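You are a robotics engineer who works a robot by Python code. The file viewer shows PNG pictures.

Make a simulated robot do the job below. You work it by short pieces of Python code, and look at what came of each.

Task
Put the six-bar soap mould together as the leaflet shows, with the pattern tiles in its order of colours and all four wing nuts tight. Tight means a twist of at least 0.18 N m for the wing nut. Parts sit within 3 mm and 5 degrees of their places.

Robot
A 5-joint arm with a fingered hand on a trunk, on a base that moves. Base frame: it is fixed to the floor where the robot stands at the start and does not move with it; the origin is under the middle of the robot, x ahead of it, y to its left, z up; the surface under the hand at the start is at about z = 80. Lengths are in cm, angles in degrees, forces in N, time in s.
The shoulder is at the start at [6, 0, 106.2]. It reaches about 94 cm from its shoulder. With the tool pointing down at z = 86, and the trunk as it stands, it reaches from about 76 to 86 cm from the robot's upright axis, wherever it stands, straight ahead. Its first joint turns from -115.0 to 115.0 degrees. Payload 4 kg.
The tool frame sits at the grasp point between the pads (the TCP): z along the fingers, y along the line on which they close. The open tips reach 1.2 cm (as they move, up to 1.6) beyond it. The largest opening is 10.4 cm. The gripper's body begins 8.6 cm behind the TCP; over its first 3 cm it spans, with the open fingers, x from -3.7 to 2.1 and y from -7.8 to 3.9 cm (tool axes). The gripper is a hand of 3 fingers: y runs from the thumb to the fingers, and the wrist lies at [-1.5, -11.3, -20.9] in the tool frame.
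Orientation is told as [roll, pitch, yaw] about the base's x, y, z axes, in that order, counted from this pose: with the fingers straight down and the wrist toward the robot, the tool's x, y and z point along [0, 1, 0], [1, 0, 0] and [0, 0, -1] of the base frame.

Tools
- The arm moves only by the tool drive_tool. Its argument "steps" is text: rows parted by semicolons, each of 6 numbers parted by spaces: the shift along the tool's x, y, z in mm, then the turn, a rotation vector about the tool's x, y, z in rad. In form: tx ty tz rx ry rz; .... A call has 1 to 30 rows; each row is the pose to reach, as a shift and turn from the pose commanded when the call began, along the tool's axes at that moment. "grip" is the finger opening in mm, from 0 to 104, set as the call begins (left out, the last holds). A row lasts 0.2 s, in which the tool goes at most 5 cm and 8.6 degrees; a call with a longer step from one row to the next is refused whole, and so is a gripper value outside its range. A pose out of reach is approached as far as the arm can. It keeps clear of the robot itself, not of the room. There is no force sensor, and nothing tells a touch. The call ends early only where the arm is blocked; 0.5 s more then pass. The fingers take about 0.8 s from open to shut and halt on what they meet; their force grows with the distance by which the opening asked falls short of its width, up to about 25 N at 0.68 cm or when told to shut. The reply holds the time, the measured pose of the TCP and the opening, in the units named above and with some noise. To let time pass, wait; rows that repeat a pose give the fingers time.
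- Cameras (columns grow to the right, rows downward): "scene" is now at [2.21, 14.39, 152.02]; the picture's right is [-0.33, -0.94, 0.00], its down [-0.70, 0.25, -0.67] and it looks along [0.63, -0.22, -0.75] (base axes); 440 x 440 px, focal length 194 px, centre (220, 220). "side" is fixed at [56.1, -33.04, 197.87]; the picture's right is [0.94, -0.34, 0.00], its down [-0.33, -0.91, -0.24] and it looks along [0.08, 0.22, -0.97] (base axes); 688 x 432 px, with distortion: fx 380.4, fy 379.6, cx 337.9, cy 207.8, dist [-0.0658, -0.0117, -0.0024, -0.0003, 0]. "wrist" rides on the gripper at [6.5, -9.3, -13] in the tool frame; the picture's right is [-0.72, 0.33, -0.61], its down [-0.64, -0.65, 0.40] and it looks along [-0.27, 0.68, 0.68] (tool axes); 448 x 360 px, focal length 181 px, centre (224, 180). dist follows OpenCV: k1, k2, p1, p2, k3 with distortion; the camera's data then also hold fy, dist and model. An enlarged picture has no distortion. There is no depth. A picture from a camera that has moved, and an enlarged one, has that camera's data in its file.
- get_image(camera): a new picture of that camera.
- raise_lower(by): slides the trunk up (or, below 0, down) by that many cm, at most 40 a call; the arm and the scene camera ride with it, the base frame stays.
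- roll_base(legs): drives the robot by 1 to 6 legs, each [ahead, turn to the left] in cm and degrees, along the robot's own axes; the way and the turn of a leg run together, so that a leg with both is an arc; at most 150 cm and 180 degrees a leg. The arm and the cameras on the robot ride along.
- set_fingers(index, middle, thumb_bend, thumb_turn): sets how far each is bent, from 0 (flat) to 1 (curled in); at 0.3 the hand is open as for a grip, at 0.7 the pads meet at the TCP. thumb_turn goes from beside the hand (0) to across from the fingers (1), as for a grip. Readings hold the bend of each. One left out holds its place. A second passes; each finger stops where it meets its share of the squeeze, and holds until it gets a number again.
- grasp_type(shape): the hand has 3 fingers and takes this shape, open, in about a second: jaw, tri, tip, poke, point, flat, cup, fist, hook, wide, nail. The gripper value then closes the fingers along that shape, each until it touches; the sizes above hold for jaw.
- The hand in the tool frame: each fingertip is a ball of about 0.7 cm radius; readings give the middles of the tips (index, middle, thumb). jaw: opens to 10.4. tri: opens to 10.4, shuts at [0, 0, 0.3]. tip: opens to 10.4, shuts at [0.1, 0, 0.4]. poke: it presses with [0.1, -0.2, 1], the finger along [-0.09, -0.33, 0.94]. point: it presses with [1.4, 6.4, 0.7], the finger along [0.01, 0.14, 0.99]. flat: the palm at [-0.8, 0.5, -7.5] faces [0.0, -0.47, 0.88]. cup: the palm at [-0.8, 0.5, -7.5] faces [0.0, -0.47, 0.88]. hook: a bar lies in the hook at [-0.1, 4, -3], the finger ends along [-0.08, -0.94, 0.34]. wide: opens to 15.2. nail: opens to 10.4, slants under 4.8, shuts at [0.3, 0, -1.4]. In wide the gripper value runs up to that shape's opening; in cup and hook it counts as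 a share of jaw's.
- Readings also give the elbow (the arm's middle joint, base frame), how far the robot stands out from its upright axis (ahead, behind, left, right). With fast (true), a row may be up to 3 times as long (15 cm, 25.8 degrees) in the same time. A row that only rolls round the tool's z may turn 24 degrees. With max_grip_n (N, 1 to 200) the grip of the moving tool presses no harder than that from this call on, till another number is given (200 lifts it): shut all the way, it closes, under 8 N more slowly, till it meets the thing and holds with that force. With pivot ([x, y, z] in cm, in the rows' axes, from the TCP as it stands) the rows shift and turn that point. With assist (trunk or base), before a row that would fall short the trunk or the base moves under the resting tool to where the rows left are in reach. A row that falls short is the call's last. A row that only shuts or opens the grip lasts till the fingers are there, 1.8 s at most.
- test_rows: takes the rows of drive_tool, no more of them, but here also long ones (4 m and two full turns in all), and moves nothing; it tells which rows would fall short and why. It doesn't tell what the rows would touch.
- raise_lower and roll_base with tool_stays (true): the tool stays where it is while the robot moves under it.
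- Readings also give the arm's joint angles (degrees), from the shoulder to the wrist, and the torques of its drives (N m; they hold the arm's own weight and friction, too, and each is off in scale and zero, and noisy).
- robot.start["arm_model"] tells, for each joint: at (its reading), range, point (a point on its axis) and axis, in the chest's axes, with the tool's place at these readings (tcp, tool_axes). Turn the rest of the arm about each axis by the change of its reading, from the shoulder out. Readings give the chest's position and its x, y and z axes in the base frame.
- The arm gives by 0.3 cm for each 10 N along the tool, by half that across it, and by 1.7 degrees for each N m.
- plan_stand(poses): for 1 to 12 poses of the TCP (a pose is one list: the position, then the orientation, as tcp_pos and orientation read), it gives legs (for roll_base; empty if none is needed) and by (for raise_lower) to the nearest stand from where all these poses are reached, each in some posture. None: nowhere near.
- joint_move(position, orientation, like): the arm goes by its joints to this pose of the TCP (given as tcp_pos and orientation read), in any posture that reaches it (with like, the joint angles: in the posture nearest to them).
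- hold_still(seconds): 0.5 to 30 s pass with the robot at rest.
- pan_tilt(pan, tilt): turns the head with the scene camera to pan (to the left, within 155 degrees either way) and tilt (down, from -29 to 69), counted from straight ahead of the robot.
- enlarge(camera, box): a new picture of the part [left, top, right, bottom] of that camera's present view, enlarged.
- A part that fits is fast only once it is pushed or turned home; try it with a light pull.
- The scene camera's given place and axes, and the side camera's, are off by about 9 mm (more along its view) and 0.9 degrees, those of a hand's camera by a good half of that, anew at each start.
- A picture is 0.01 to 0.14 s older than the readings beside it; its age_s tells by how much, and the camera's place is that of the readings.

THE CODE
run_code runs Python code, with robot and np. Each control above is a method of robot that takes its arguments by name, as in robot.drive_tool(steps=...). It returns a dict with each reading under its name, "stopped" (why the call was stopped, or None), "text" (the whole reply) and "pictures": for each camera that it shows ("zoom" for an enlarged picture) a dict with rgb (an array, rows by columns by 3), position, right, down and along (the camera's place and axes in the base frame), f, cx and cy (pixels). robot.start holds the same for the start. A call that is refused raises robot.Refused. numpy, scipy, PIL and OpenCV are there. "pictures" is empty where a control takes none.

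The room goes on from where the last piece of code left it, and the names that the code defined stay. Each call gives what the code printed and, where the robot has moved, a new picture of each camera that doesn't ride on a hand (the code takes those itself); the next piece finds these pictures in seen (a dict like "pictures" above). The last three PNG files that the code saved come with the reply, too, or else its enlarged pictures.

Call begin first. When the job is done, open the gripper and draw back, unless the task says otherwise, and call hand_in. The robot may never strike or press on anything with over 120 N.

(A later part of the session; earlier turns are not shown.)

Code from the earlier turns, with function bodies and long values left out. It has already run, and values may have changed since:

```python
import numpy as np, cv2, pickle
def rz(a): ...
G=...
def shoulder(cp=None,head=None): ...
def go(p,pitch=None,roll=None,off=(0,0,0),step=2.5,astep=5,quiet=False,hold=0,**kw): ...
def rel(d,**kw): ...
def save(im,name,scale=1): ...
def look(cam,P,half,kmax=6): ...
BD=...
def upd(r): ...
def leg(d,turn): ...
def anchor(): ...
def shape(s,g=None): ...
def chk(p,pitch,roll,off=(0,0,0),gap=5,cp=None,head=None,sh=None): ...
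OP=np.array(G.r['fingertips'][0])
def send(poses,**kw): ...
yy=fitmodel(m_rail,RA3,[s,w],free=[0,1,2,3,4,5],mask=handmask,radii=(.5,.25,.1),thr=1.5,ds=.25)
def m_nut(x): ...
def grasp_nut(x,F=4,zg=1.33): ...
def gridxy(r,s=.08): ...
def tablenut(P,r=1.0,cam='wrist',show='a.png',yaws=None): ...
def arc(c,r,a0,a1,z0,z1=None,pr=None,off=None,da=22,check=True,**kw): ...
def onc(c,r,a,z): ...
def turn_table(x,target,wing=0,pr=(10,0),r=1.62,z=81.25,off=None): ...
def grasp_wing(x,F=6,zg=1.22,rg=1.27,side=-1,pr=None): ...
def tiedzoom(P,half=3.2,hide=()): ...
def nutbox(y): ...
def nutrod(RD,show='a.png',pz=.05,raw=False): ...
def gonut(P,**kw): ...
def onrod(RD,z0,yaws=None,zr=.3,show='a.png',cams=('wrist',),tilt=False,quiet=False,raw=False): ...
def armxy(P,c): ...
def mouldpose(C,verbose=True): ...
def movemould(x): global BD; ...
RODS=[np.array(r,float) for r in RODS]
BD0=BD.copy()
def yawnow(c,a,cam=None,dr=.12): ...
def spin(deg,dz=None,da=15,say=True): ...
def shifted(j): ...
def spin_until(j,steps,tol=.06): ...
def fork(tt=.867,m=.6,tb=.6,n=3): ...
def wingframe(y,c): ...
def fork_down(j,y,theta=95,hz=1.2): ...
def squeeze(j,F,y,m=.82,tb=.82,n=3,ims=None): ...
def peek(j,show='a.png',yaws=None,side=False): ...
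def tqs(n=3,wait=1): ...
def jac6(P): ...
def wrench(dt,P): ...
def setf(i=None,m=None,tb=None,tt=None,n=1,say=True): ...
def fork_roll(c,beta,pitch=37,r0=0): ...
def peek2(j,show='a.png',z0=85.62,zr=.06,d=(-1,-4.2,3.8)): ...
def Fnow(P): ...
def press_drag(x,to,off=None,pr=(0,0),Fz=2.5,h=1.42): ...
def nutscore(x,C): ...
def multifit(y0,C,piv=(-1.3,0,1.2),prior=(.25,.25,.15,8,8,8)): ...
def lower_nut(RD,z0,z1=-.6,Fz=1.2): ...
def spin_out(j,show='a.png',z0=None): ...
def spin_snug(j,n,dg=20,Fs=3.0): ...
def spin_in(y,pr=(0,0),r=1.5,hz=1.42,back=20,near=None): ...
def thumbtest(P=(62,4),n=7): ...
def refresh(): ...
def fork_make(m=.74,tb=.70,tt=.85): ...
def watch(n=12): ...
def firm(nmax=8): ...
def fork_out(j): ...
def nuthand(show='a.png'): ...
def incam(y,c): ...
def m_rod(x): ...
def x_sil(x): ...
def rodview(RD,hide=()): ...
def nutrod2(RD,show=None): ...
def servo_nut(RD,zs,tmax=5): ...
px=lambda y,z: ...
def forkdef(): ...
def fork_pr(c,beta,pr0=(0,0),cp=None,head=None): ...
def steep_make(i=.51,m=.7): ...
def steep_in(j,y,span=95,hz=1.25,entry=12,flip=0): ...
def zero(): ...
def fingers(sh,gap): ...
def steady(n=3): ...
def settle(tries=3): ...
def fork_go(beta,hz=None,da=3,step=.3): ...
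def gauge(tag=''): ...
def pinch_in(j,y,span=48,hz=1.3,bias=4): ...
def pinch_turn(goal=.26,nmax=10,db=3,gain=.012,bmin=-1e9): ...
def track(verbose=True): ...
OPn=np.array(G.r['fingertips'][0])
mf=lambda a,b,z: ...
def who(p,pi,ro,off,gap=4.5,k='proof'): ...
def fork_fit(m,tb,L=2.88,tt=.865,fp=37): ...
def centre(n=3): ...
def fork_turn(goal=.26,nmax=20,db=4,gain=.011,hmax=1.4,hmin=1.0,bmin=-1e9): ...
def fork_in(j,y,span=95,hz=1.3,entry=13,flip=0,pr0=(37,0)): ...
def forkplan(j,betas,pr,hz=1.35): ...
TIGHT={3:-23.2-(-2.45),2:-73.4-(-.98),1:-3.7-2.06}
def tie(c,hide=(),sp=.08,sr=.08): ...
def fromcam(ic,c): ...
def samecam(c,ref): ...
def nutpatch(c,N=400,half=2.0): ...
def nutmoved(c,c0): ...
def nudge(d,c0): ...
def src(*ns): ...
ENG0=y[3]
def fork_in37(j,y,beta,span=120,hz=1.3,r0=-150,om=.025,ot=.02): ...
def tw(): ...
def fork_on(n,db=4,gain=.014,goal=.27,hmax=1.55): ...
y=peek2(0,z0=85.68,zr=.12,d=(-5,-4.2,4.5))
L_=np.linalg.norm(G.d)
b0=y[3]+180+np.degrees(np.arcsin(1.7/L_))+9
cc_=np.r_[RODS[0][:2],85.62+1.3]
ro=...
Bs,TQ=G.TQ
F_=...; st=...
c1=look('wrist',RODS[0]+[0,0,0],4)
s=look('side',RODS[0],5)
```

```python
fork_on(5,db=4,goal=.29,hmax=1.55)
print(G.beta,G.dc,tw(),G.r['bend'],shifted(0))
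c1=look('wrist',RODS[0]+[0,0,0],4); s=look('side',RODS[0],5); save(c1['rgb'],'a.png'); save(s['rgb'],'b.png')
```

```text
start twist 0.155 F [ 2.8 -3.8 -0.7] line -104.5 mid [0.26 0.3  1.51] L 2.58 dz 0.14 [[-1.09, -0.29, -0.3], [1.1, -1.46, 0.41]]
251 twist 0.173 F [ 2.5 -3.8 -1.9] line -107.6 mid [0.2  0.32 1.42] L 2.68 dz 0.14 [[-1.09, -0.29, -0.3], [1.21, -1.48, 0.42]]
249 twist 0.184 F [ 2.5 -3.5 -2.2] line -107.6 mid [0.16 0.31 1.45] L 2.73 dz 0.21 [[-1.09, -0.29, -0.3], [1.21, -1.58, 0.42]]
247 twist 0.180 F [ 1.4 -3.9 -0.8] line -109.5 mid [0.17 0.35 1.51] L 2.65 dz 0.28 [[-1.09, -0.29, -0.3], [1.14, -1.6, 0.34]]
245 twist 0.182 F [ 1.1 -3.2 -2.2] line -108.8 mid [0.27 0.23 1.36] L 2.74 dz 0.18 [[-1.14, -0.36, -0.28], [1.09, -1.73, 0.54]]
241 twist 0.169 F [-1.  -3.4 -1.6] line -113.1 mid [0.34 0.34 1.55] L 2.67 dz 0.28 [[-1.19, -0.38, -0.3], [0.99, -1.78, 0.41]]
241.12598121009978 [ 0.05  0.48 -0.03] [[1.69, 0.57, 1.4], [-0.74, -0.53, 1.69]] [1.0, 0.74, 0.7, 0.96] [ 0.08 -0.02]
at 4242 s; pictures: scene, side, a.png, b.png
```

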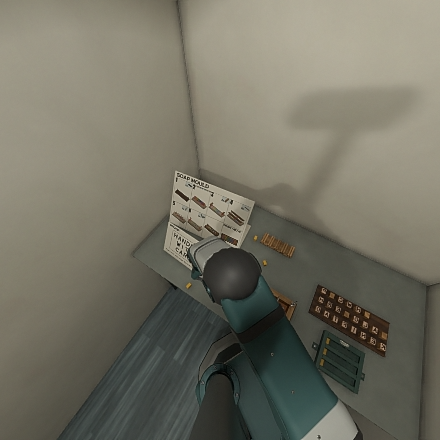

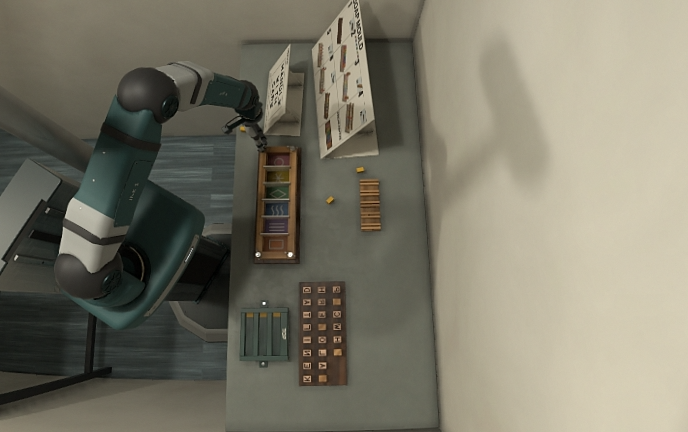

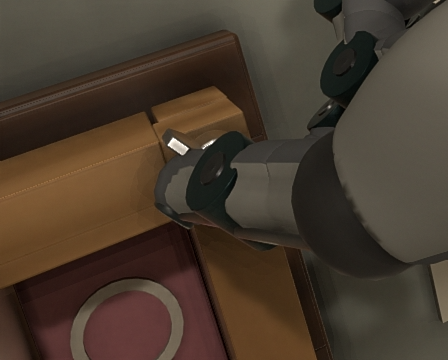

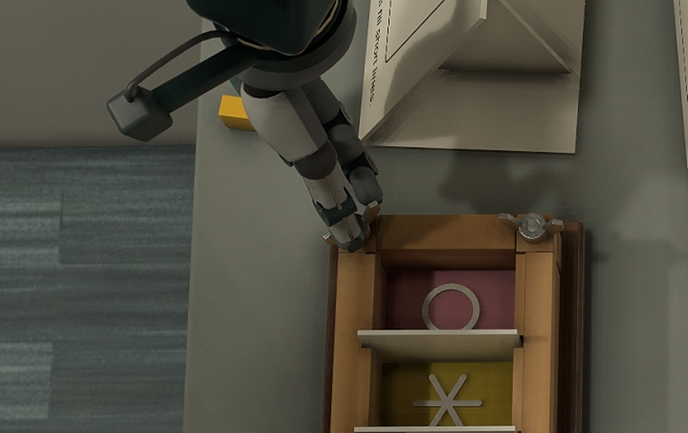

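```python
G.dc=np.r_[rz(y[3])[:2,:2]@np.array([.02,.12]),-.1]
fork_go(256,da=5); st=steady(); gauge('back%s'%st); print(tw(),G.r['bend'],shifted(0))
G.fk=(.745,.73,.92); refresh()
for i in range(4):
    st=steady(); F_,T_=gauge('r%s'%st); print(tw(),G.r['bend'])
    if st: break
print(shifted(0))
c1=look('wrist',RODS[0]+[0,0,0],4); s=look('side',RODS[0],5); save(c1['rgb'],'a.png'); save(s['rgb'],'b.png')
```

```text
backTrue twist 0.036 F [-3.6 -5.8 -4. ] line -105.8 mid [0.29 0.26 1.4 ] L 2.67 dz 0.10 [[-1.14, -0.31, -0.26], [1.22, -1.38, 0.41]]
[[1.53, 0.7, 1.35], [-0.75, -0.71, 1.45]] [1.0, 0.74, 0.69, 0.95] [ 0.08 -0.02]
rTrue twist 0.192 F [-3.2 -1.4 -6.9] line -104.9 mid [0.19 0.22 1.26] L 2.22 dz 0.29 [[-1.03, -0.02, -0.03], [0.92, -1.05, 0.38]]
[[1.22, 0.63, 1.11], [-0.65, -0.57, 1.41]] [1.0, 0.73, 0.7, 0.97]
[ 0.08 -0.02]
at 4248 s; pictures: scene, side, a.png, b.png
```

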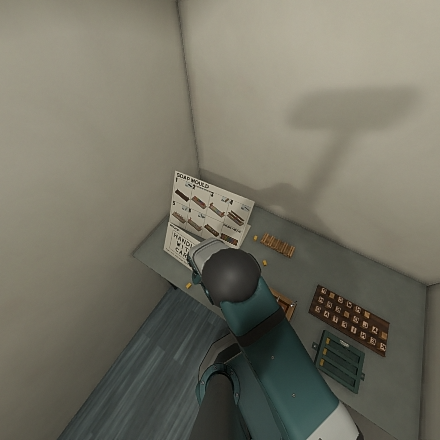

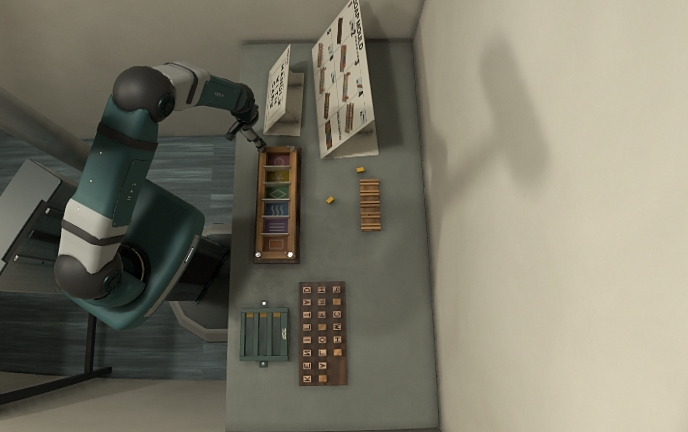

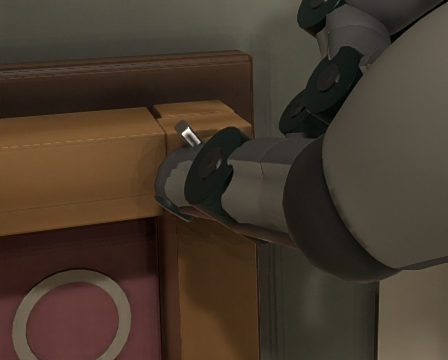

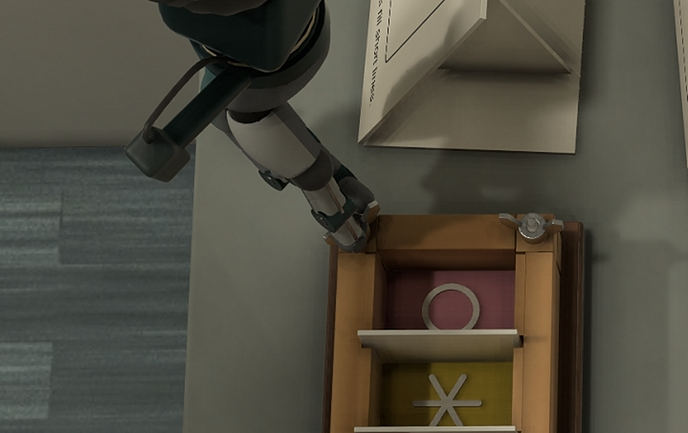

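```python
fork_on(5,db=5,goal=.29,hmax=1.5)
print(G.beta,G.dc,tw(),G.r['bend'],shifted(0))
c1=look('wrist',RODS[0]+[0,0,0],4); s=look('side',RODS[0],5); save(c1['rgb'],'a.png'); save(s['rgb'],'b.png')
```

```text
start twist 0.187 F [-3.1 -1.3 -7. ] line -104.9 mid [0.19 0.22 1.26] L 2.22 dz 0.29 [[-1.03, -0.02, -0.03], [0.92, -1.05, 0.38]]
251 twist 0.232 F [-2.3 -0.5 -6.1] line -109.5 mid [0.13 0.23 1.25] L 2.22 dz 0.30 [[-1.03, -0.02, -0.03], [0.92, -1.05, 0.38]]
246 twist 0.292 F [-3.5  2.4 -5.4] line -109.1 mid [0.24 0.31 1.32] L 2.25 dz 0.30 [[-1.09, 0.2, -0.25], [0.77, -0.99, 0.27]]
stop
246 [ 0.01  0.13 -0.  ] [[1.38, 0.59, 1.16], [-0.6, -0.47, 1.47]] [1.0, 0.73, 0.69, 0.98] [ 0.08 -0.02]
at 4255 s; pictures: scene, side, a.png, b.png
```

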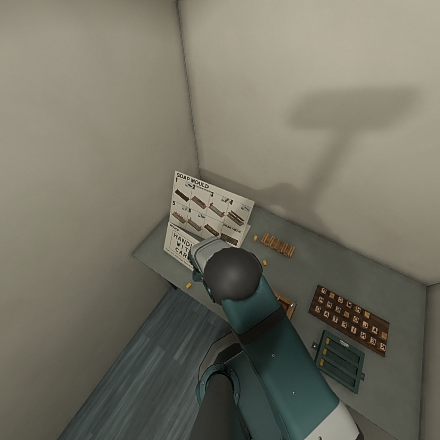

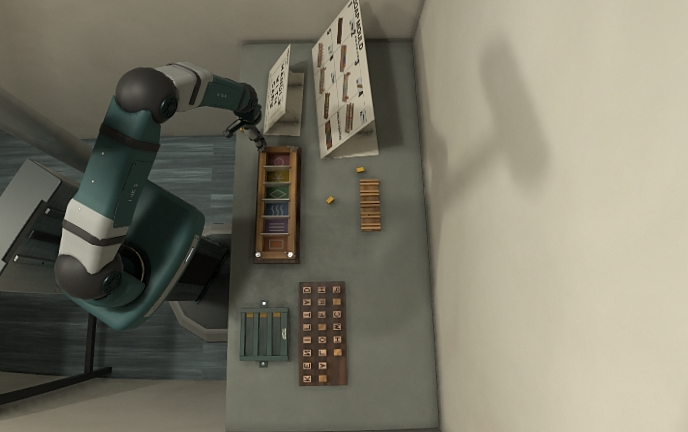

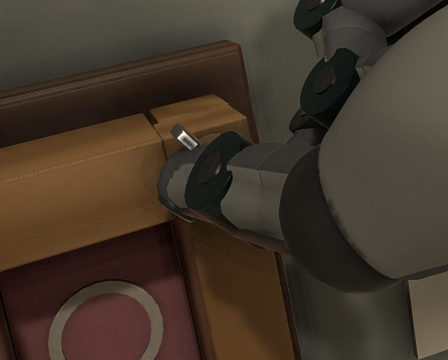

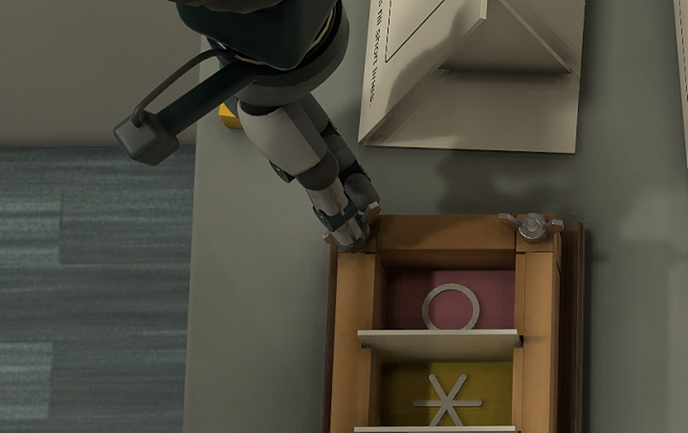

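```python
G.c=G.c+[.1,.15,0]; G.dc=G.dc-[.1,.15,0]
fork_on(4,db=5,goal=.34,hmax=1.5)
print(G.beta,G.dc,tw(),G.r['bend'],shifted(0))
c1=look('wrist',RODS[0]+[0,0,0],4); s=look('side',RODS[0],5); save(c1['rgb'],'a.png'); save(s['rgb'],'b.png')
```

```text
start twist 0.295 F [-3.5  2.3 -5.4] line -109.1 mid [0.14 0.16 1.32] L 2.25 dz 0.30 [[-1.09, 0.2, -0.25], [0.77, -0.99, 0.27]]
244 twist 0.312 F [-2.6  2.5 -5. ] line -111.5 mid [0.14 0.06 1.27] L 2.25 dz 0.31 [[-1.09, 0.2, -0.25], [0.77, -0.99, 0.27]]
241 twist 0.212 F [-2.9 -3.5 -5.7] line -114.1 mid [0.23 0.12 1.3 ] L 2.26 dz 0.35 [[-1.0, 0.11, -0.07], [0.87, -1.11, 0.41]]
238 twist 0.326 F [-2.   3.8 -4.3] line -117.2 mid [0.19 0.08 1.3 ] L 2.48 dz 0.40 [[-1.21, 0.29, -0.3], [0.86, -1.04, 0.22]]
236 twist 0.315 F [-0.6  2.3 -3. ] line -122.8 mid [0.2  0.12 1.22] L 2.32 dz 0.48 [[-1.19, 0.35, -0.13], [0.81, -0.88, 0.19]]
236.0 [ 0.06 -0.09  0.07] [[1.35, 0.24, 0.97], [-0.9, -0.34, 1.46]] [1.0, 0.73, 0.68, 0.98] [ 0.07 -0.01]
at 4267 s; pictures: scene, side, a.png, b.png
```

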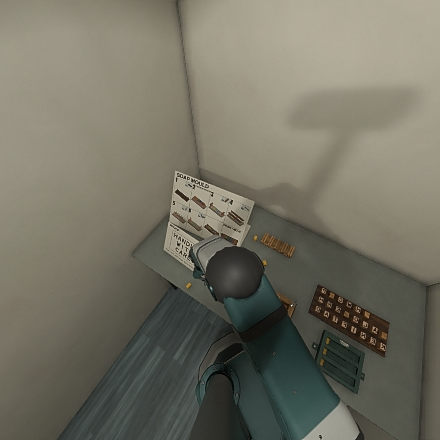

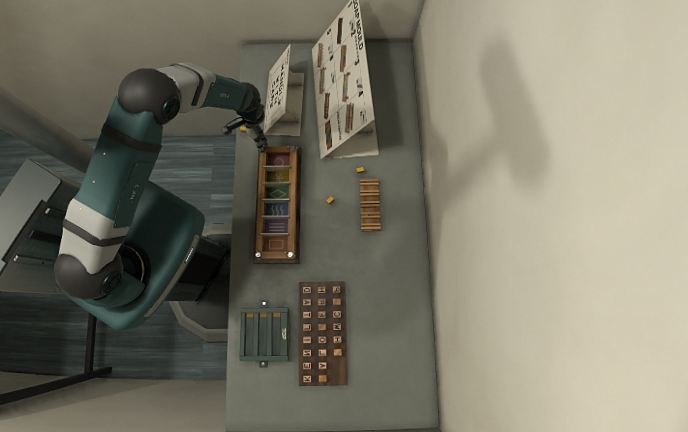

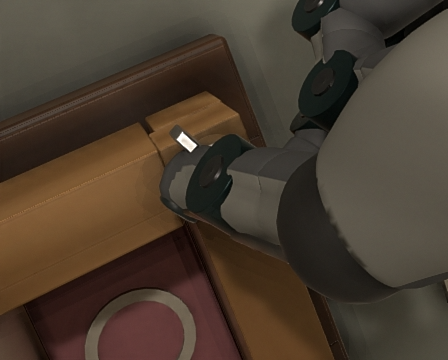

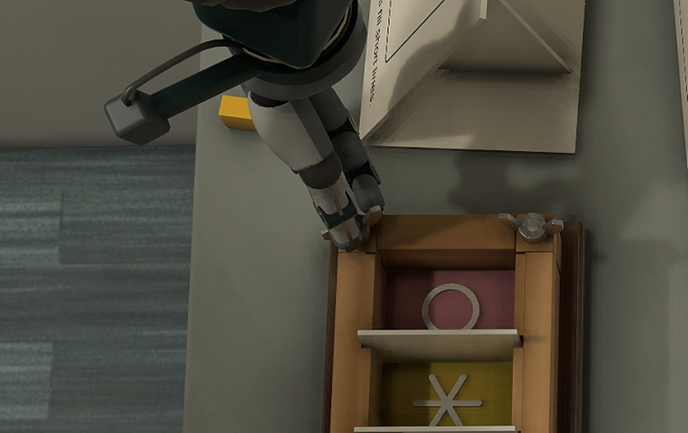

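```python
upd(robot.set_fingers(middle=.735,thumb_bend=.64,thumb_turn=.91))
G.dc+=np.array([0,.1,0]); fork_go(G.beta+14,G.hz+.2,da=5); steady(); gauge('rel'); print(tw())
fork_go(G.beta,3.5); G.zero=None; G.minclear=.3
rel([-1,-1,4],quiet=True)
go(RODS[0]+[-3,-4,8],0,0,quiet=True,astep=7)
y=peek2(0,z0=85.68,zr=.12,d=(-5,-4.2,4.5)); tot=(BD[3]-BD0[3]); print('past engagement',(ENG0-2.03-(y[3]-tot))%180)
```

```text
rel twist -0.010 F [-0.1  0.4  0. ] line -101.1 mid [ 0.12 -0.24  1.54] L 2.80 dz 0.72 [[-0.97, 0.14, -0.22], [1.21, -1.7, 0.26]]
[[1.06, 0.57, 1.19], [-1.2, -1.09, 1.9]]
n 870 mould step [ 0.03 -0.02 -0.12] total [ 0.27 -1.37 -2.81]
 tie wrist [-0.06 -0.07  0.01  0.02]
search: score 2.70, best other yaw 1.68
nut: foot over wall 0.07 yaw 25.7 off [-0.03 -0.06] tilt  4279.5
past engagement 109.77145308079045
at 4280 s; pictures: scene, side, a.png
```

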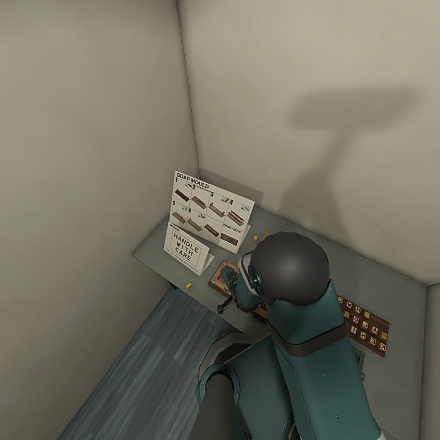

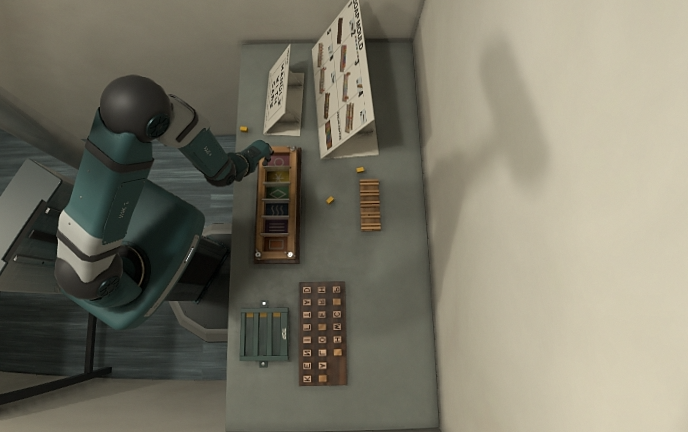

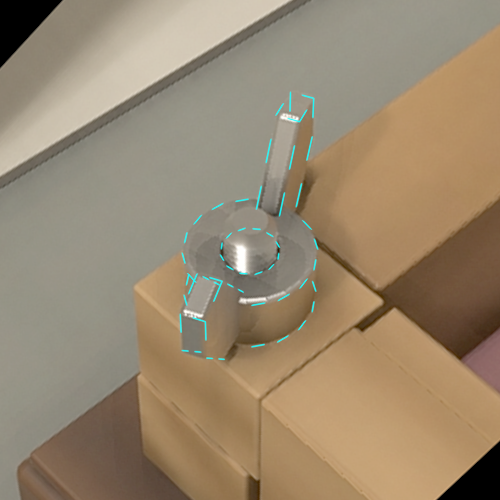

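```python
TIGHT[0]=y[3]-tot
go(RODS[0]+[-3,-4,9],0,0,quiet=True); shape('poke')
y1=peek2(1,show='a.png',z0=85.66,zr=.12); print(1,y1[3]-(BD[3]-BD0[3]),TIGHT[1])
go(RODS[1]+[-4,-6,12],0,0,quiet=True)
for j in (2,3):
    chk(RODS[j]+[-1,-4,4],0,0)
print(G.cp,G.head)
```

```text
n 727 mould step [-0.   -0.    0.01] total [ 0.27 -1.37 -2.8 ]
 tie wrist [ 0.01 -0.04  0.01  0.01]
search: score 2.78, best other yaw 1.37
nut: foot over wall 0.00 yaw -8.0 off [0.02 0.02] tilt  4284.0
1 -5.156861760992911 -5.76
q [-34.3  60.2 159.3 -76.5   0. ] LIMIT az 4.1 {'mould': 4.7}
q [-32.9  50.4 147.7 -55.1   0. ] LIMIT az 2.7 {'mould': 4.8}
[ 12.67  -4.61 128.  ] -30.220412598724554
at 4286 s; pictures: scene, side, a.png
```

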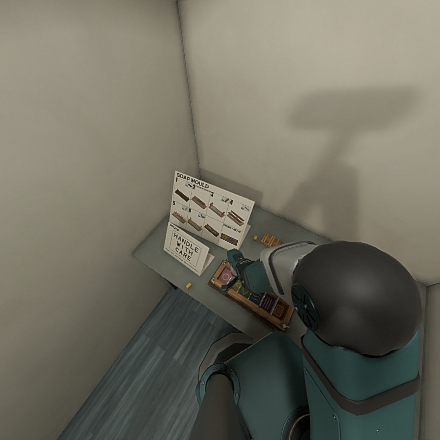

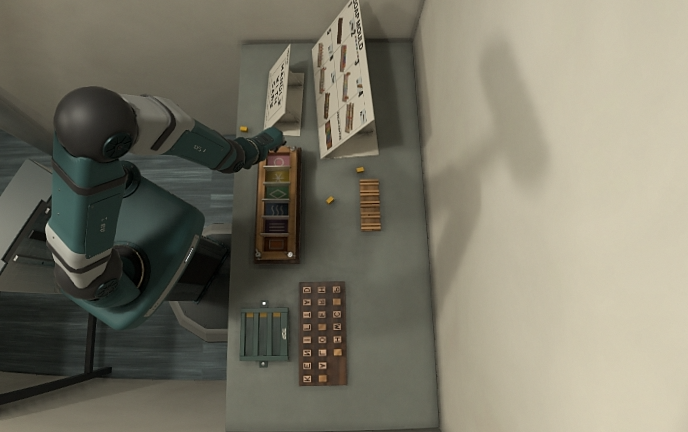

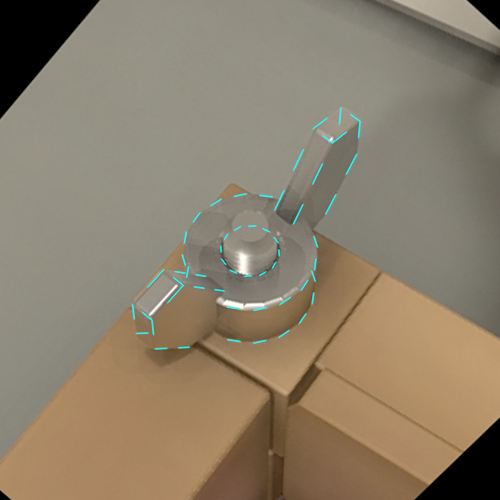

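```python
go([52,16,110],0,0,quiet=True)
leg(-14.5,0); G.tie0=None; anchor(); print(G.cp,G.head,shoulder())
go([46,4,97],0,0,quiet=True)
for j,nm in ((2,'a.png'),(3,'b.png')):
    yy=peek2(j,show=nm,z0=85.66,zr=.12); print(j,yy[3]-(BD[3]-BD0[3]),TIGHT[j]); rel([0,0,3],quiet=True)
y=yy
```

```text
[  0.25   2.7  127.97] -30.187153151383868 [  5.44  -0.31 127.97]
n 924 mould step [ 0.01 -0.   -0.01] total [ 0.27 -1.37 -2.81]
 tie wrist [-0.01 -0.11 -0.02  0.  ]
search: score 2.92, best other yaw 1.78
nut: foot over wall 0.04 yaw -74.5 off [ 0.01 -0.05] tilt  4294.8
2 -71.68298787274871 -72.42
Traceback (most recent call last):
  File "code373", line 5, in <module>
    yy=peek2(j,show=nm,z0=85.66,zr=.12); print(j,yy[3]-(BD[3]-BD0[3]),TIGHT[j]); rel([0,0,3],quiet=True)
                                                                                 ~~~^^^^^^^^^^^^^^^^^^^^
AssertionError: ('out of reach', 2, 2, array([-20.76,  43.06, 146.21, -46.27,   0.  ]))
at 4295 s; pictures: scene, side, a.png
```

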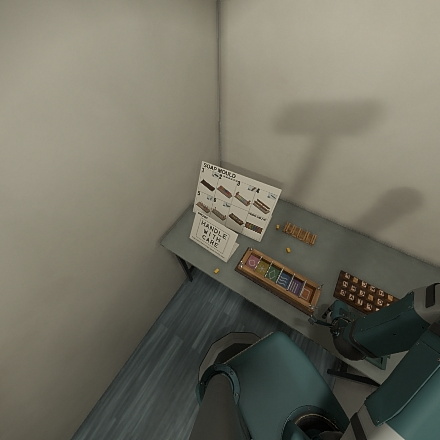

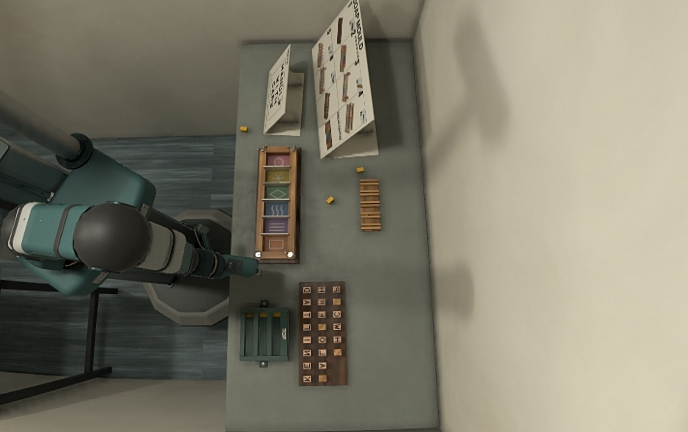

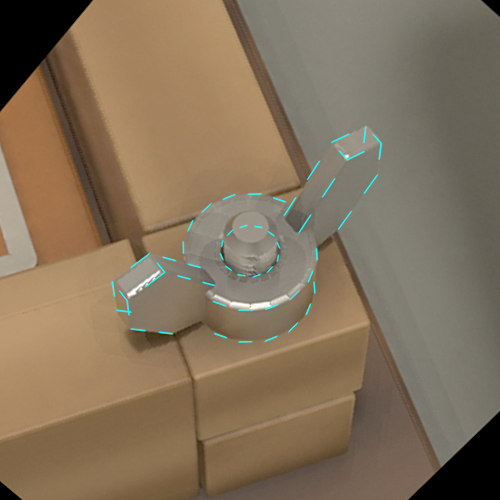

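```python
rel([3,0,1],quiet=True)
y=peek2(3,z0=85.66,zr=.12); print(3,y[3]-(BD[3]-BD0[3]),TIGHT[3])
go(RODS[3]+[-2,-2,9],20,0,quiet=True)
G.fp=37; fork_make(.745,.68,.91)
L_=np.linalg.norm(G.d); b0=y[3]+np.degrees(np.arcsin(1.7/L_))+9; print(L_,b0)
cc_=np.r_[RODS[3][:2],85.62+1.3]; ro=90
for b in np.linspace(b0,b0-48,5):
    ro=fork_roll(cc_,b,37,ro); print('%.0f roll %.1f'%(b,ro),end=' '); chk(cc_,37,ro,G.OF)
```

```text
n 883 mould step [-0.   -0.   -0.01] total [ 0.27 -1.38 -2.81]
 tie wrist [ 0.02 -0.05 -0.03  0.  ]
search: score 2.17, best other yaw 1.51
nut: foot over wall -0.06 yaw -22.1 off [ 0.06 -0.05] tilt  4297.3
3 -19.298772694411827 -20.75
[1.0, 0.74, 0.69, 0.95] [[0.65, -0.59, -5.82], [-1.19, -0.07, -0.35], [1.1, -1.18, 0.44]] d [ 2.29 -1.11  0.79] dz 0.04
2.664638812297081 26.52975196714382
27 roll 88.8 q [-24.7  57.5 106.3  16.2  88.8] ok az -5.4 {'type': 4.9, 'mould': 0.4, 'divs': 4.8}
15 roll 101.3 q [-25.2  57.  108.   15.  101.3] ok az -4.9 {'type': 5.7, 'mould': 0.3, 'divs': 5.1}
3 roll 114.0 q [-26.   56.6 109.4  14.  114. ] ok az -4.2 {'mould': 0.4, 'divs': 5.3}
-9 roll 126.9 q [-26.9  56.2 110.6  13.2 126.9] ok az -3.3 {'mould': 0.5, 'divs': 5.0}
-21 roll 140.0 q [-28.   56.  111.4  12.6 140. ] ok az -2.2 {'mould': 0.6, 'divs': 4.8}
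at 4316 s; pictures: scene, side, a.png
```

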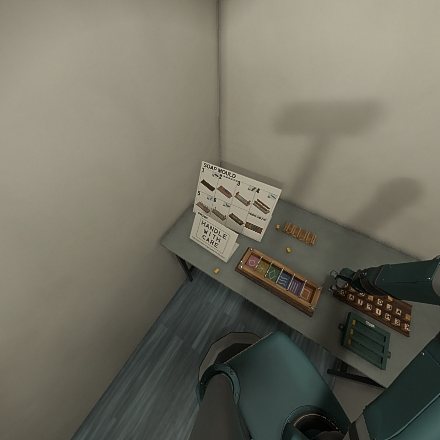

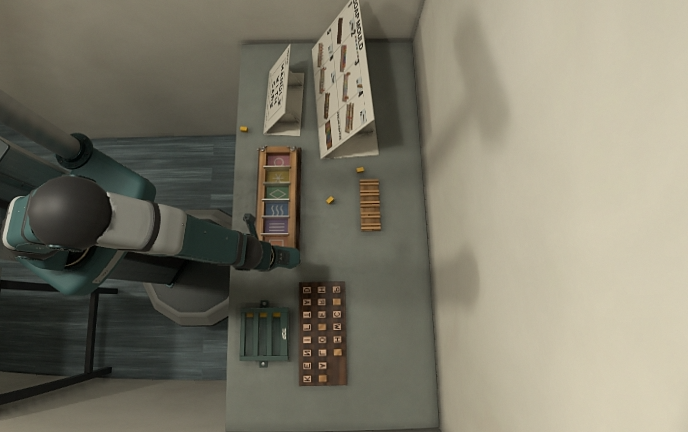

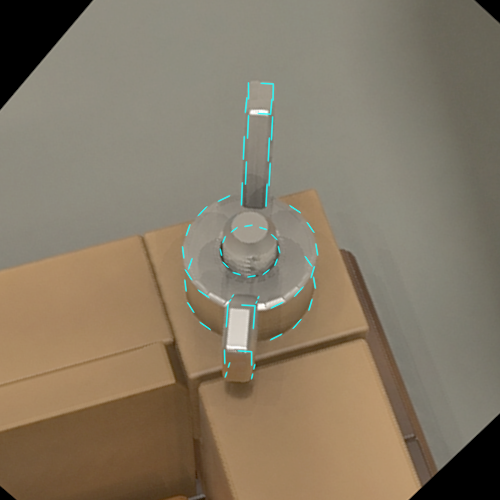

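```python
fork_in37(3,y,b0,span=44,r0=135)
G.t0=tqs(); fork_go(G.beta,1.3); F_,T_=gauge('down'); print(tw())
Bs,TQ=G.TQ; G.zero=(Bs,TQ+(tqs(6) if np.linalg.norm(F_)<1.5 else G.t0)-TQ[-1]); G.hist=[]
c1=look('wrist',RODS[3]+[0,0,0],4); s=look('side',RODS[3],5); save(c1['rgb'],'a.png'); save(s['rgb'],'b.png')
```

```text
roll 136
centred by [-0.03  0.06 -0.12]
beta 27 roll 88.9 [[-0.93, -0.99, 2.67], [0.84, 1.01, 2.69]]
down twist 0.021 F [-0.4 -0.   0.3] line 26.4 mid [-0.1   0.09  1.27] L 2.66 dz 0.03 [[-1.19, -0.07, -0.35], [1.1, -1.18, 0.44]]
[[-1.01, -0.95, 1.25], [0.76, 1.04, 1.28]]
at 4349 s; pictures: scene, side, a.png, b.png
```

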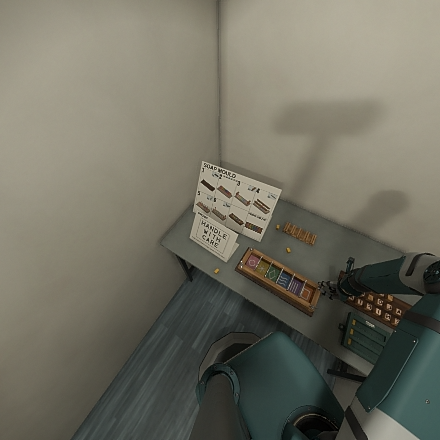

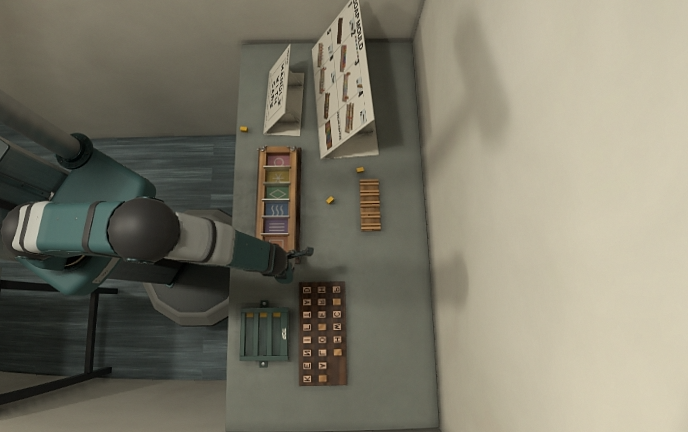

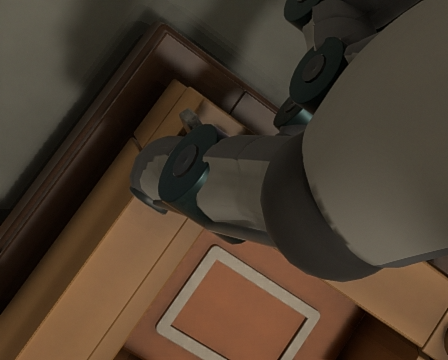

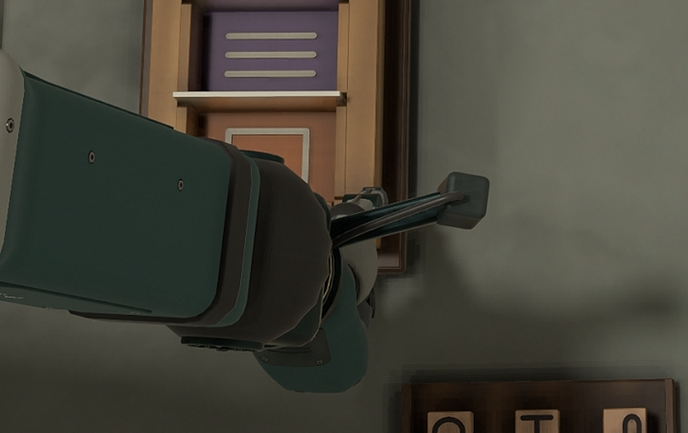

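```python
G.dc+=rz(y[3])@np.array([0,-.12,0]); fork_go(G.beta-9,da=5); st=steady(); F_,T_=gauge('a%s'%st); print(tw())
if np.hypot(*F_[:2])<3.5:
    fork_go(G.beta-7,da=6); st=steady(); F_,T_=gauge('b%s'%st); print(tw(),G.r['bend'])
    G.fk=(.745,.72,.92); refresh()
    for i in range(3):
        st=steady(); F_,T_=gauge('r%s'%st); print(tw(),G.r['bend'])
        if st: break
print(shifted(3))
c1=look('wrist',RODS[3]+[0,0,0],4); s=look('side',RODS[3],5); save(c1['rgb'],'a.png'); save(s['rgb'],'b.png')
```

```text
aTrue twist 0.096 F [ 1.2  0.  -2.4] line 18.4 mid [-0.02  0.03  1.36] L 2.54 dz 0.19 [[-1.06, -0.13, -0.16], [1.11, -1.3, 0.49]]
[[-0.99, -0.81, 1.27], [0.94, 0.84, 1.45]]
bFalse twist -0.026 F [-3.8  2.9 -3.1] line -18.2 mid [ 0.36 -0.92  1.55] L 3.16 dz 0.10 [[-1.07, -0.16, -0.32], [2.09, -0.31, -0.31]]
[[-0.9, -0.83, 1.5], [2.25, -0.61, 1.6]] [1.0, 0.74, 0.76, 0.85]
rFalse twist -0.006 F [ 2.3  1.8 -1.2] line 20.2 mid [-0.21  0.15  2.02] L 2.46 dz 1.15 [[-1.12, -0.29, -0.29], [0.75, -2.26, -0.25]]
[[-1.16, -0.76, 1.44], [0.66, 0.89, 2.59]] [1.0, 0.74, 0.5, 0.97]
rFalse twist -0.025 F [ 2.   1.3 -1.5] line 24.8 mid [-0.16  0.02  1.98] L 2.63 dz 1.41 [[-1.11, 0.08, -0.25], [0.75, -2.26, -0.25]]
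[[-1.05, -1.0, 1.27], [0.75, 0.92, 2.69]] [1.0, 0.73, 0.5, 0.98]
rFalse twist -0.018 F [ 0.2 -0.1 -0.2] line 23.6 mid [-0.2   0.18  1.93] L 2.46 dz 1.25 [[-1.02, -0.14, -0.28], [0.75, -2.26, -0.25]]
[[-1.11, -0.79, 1.31], [0.61, 0.97, 2.56]] [1.0, 0.74, 0.5, 0.97]
[-0.22  0.15]
at 4371 s; pictures: scene, side, a.png, b.png
```

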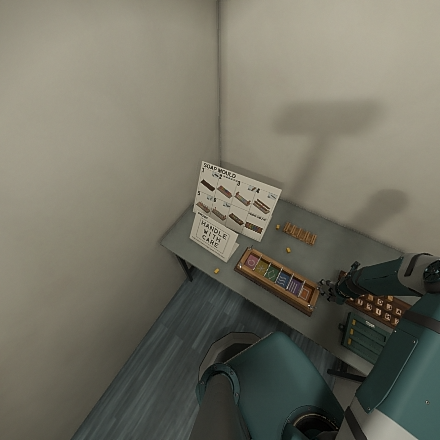

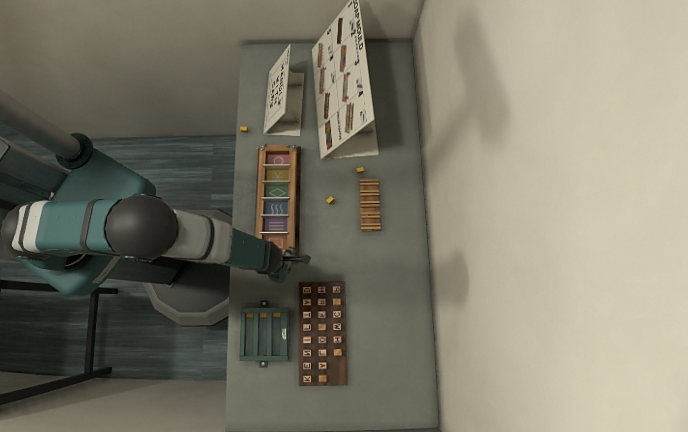

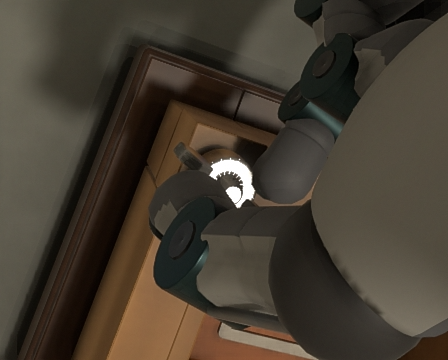

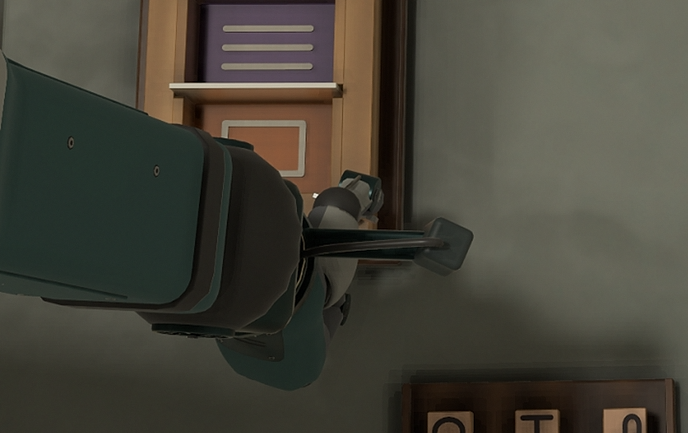

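```python
fork_go(G.beta+8,3.6,da=5); G.minclear=.3
upd(robot.set_fingers(middle=.745,thumb_bend=.68,thumb_turn=.94)); 
rel([0,-1,4],quiet=True); go(RODS[3]+[-3,-4,8],0,0,quiet=True,astep=7)
track(guess=(-.1,.3,-.3))
y=peek2(3,z0=85.66,zr=.12,d=(-5,-4.2,4.5)); print(3,y[3]-(BD[3]-BD0[3]),TIGHT[3],G.r['fingertips'],G.r['bend'])
```

```text
n 889 mould step [-0.17  0.43 -0.13] total [ 0.1  -0.95 -2.95]
n 897 mould step [-0.    0.   -0.01] total [ 0.1  -0.95 -2.96]
 tie wrist [ 0.06 -0.06 -0.01 -0.05]
search: score 2.93, best other yaw 1.66
nut: foot over wall 0.01 yaw -22.6 off [ 0.01 -0.02] tilt  4380.1
3 -19.682154502469714 -20.75 [[0.65, -0.59, -5.82], [-1.02, -0.14, -0.28], [0.65, -1.19, 0.37]] [1.0, 0.74, 0.68, 0.98]
at 4380 s; pictures: scene, side, a.png
```

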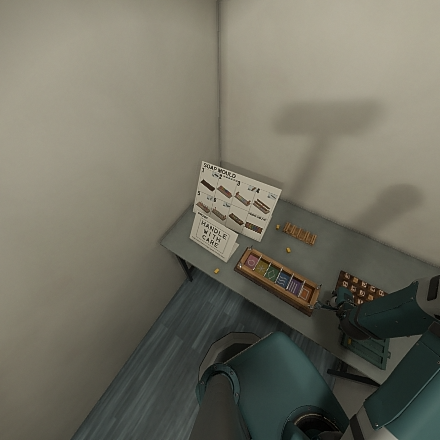

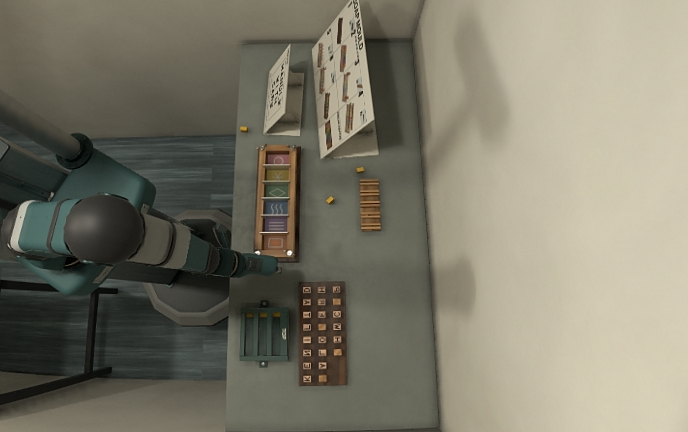

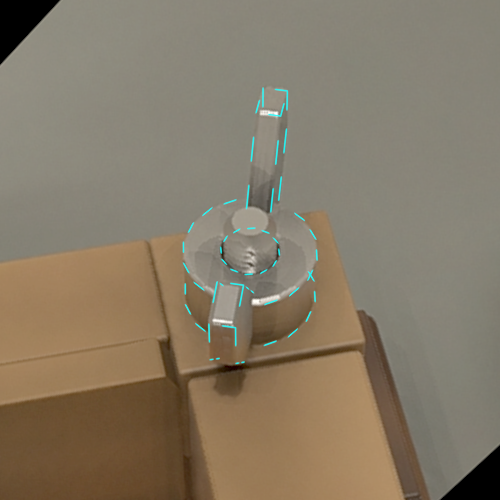

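```python
go(RODS[3]+[-2,-2,8],25,30,quiet=True)
G.fp=37; fork_make(.745,.68,.92)
L_=np.linalg.norm(G.d); bc=y[3]+np.degrees(np.arcsin(1.7/L_)); b0=bc+9; print(L_,b0)
fork_in37(3,y,b0,span=44,r0=135)
G.t0=tqs(); fork_go(G.beta,1.35); F_,T_=gauge('down'); print(tw())
Bs,TQ=G.TQ; G.zero=(Bs,TQ+(tqs(6) if np.linalg.norm(F_)<1.5 else G.t0)-TQ[-1]); G.hist=[]
upd(robot.set_fingers(thumb_bend=.625,thumb_turn=.93)); send([G.cmd]*3)
G.dc+=rz(y[3])@np.array([-.05,-.14,0]); fork_go(bc-8,1.3,da=5); st=steady(); F_,T_=gauge('a%s'%st); print(tw(),G.r['bend'])
c1=look('wrist',RODS[3]+[0,0,0],4); save(c1['rgb'],'a.png')
```

```text
[1.0, 0.74, 0.68, 0.96] [[0.65, -0.59, -5.82], [-1.21, -0.11, -0.32], [1.12, -1.11, 0.26]] d [ 2.33 -1.    0.58] dz 0.14
2.601019031072245 27.174346212484362
roll 131
centred by [ 0.02 -0.04  0.02]
beta 27 roll 84.0 [[-0.85, -0.96, 2.64], [0.83, 1.02, 2.77]]
down twist 0.005 F [-0.6 -0.1  0.4] line 31.2 mid [-0.09  0.02  1.37] L 2.59 dz 0.09 [[-1.21, -0.11, -0.32], [1.02, -1.22, 0.39]]
[[-0.86, -1.06, 1.33], [0.67, 1.03, 1.42]]
aFalse twist 0.019 F [0.6 0.7 0.2] line 29.7 mid [-0.03  0.2   1.7 ] L 2.61 dz 0.26 [[-0.97, -0.26, -0.49], [0.85, -1.91, 0.42]]
[[-0.9, -0.86, 1.56], [0.7, 1.2, 1.83]] [1.0, 0.75, 0.63, 0.96]
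at 4430 s; pictures: scene, side, a.png
```

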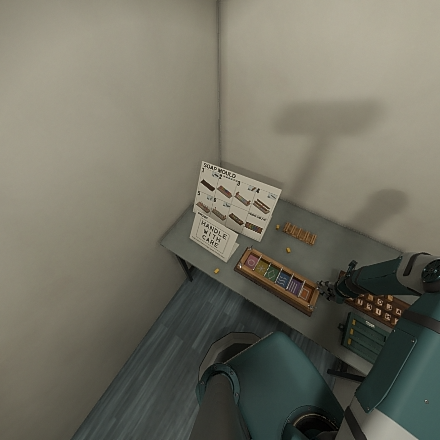

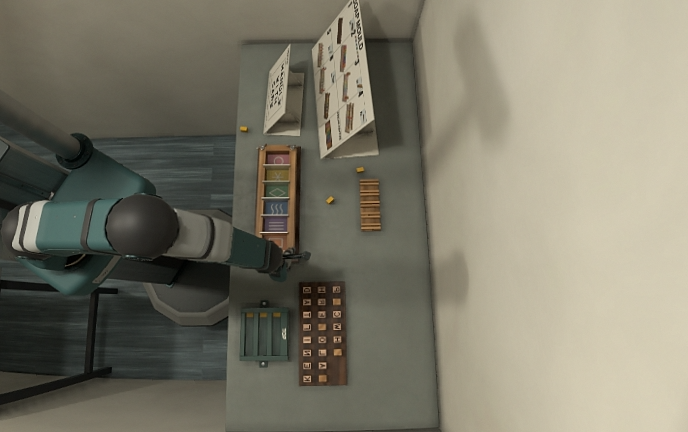

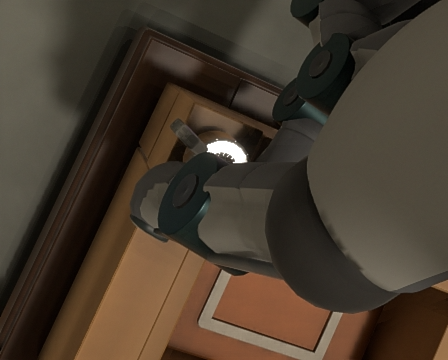

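```python
G.fk=(.745,.73,.92); refresh()
for i in range(4):
    st=steady(); F_,T_=gauge('r%s'%st); print(tw(),G.r['bend'])
    if st: break
print(shifted(3))
c1=look('wrist',RODS[3]+[0,0,0],4); save(c1['rgb'],'a.png')
```

```text
rTrue twist 0.366 F [-1.2 -3.9 -5. ] line 15.1 mid [-0.2  -0.09  1.3 ] L 2.40 dz 0.33 [[-1.13, 0.21, -0.17], [0.94, -0.96, 0.3]]
[[-1.1, -0.9, 1.13], [0.8, 0.57, 1.46]] [1.0, 0.73, 0.69, 0.98]
[-0.  0.]
at 4433 s; pictures: scene, side, a.png
```

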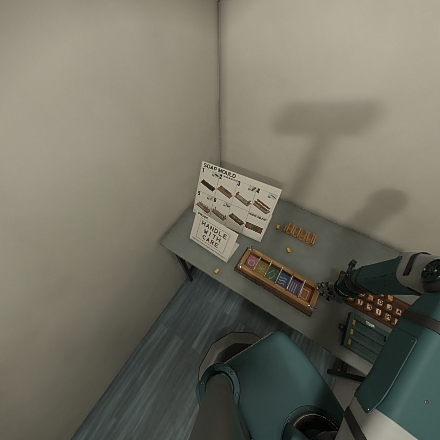

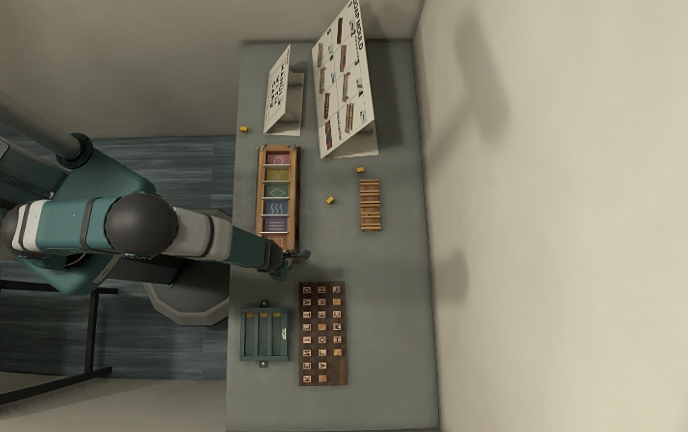

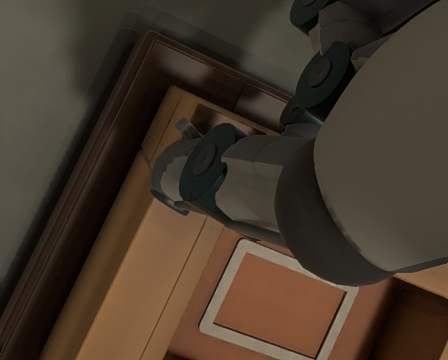

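```python
gauge('hold')
upd(robot.set_fingers(middle=.735,thumb_bend=.63,thumb_turn=.92))
fork_go(G.beta+14,G.hz+.2,da=5); steady(); gauge('rel'); print(tw())
fork_go(G.beta,3.6); G.zero=None; G.minclear=.3
rel([0,-1,4],quiet=True); go(RODS[3]+[-3,-4,8],0,0,quiet=True,astep=7)
y=peek2(3,z0=85.66,zr=.12,d=(-5,-4.2,4.5)); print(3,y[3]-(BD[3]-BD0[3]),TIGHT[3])
src('mf','divtops','movemould','fingers'); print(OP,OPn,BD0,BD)
```

```text
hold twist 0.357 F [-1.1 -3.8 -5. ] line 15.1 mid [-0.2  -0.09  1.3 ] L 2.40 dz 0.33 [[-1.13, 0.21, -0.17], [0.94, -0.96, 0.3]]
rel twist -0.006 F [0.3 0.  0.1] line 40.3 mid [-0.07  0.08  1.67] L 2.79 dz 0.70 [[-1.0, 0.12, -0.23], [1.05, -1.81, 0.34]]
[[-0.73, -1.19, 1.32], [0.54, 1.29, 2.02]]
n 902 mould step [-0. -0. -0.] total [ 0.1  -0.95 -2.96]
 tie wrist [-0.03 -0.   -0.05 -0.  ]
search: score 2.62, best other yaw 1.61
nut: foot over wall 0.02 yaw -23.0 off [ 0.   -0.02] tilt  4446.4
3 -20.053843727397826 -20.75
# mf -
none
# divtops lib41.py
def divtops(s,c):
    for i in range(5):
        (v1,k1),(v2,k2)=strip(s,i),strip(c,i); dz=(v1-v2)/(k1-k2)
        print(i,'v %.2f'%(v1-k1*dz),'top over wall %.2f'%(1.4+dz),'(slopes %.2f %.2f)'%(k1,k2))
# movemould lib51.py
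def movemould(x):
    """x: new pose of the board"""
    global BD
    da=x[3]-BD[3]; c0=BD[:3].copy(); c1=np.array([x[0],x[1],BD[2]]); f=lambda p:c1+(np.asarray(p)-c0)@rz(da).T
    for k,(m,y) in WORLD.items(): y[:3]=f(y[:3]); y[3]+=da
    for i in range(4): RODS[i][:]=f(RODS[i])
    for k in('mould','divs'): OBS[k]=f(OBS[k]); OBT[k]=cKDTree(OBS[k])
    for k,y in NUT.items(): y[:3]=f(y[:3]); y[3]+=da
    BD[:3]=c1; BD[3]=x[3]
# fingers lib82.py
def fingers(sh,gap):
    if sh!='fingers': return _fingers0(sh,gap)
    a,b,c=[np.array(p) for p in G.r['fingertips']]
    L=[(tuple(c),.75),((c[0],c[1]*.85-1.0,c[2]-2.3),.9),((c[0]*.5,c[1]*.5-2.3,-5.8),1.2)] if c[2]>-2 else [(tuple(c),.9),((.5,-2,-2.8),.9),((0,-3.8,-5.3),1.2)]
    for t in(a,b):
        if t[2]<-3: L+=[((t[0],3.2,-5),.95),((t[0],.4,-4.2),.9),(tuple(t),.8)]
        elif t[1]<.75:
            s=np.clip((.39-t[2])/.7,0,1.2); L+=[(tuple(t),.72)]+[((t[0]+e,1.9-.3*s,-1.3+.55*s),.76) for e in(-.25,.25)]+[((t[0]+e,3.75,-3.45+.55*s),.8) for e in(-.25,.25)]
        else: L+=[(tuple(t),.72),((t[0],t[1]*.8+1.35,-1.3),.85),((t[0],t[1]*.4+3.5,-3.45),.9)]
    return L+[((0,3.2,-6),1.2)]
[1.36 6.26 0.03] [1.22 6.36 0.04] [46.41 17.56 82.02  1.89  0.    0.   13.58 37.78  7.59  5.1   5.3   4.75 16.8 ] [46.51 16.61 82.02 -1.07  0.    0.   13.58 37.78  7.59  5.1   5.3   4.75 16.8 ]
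at 4446 s; pictures: scene, side, a.png
```

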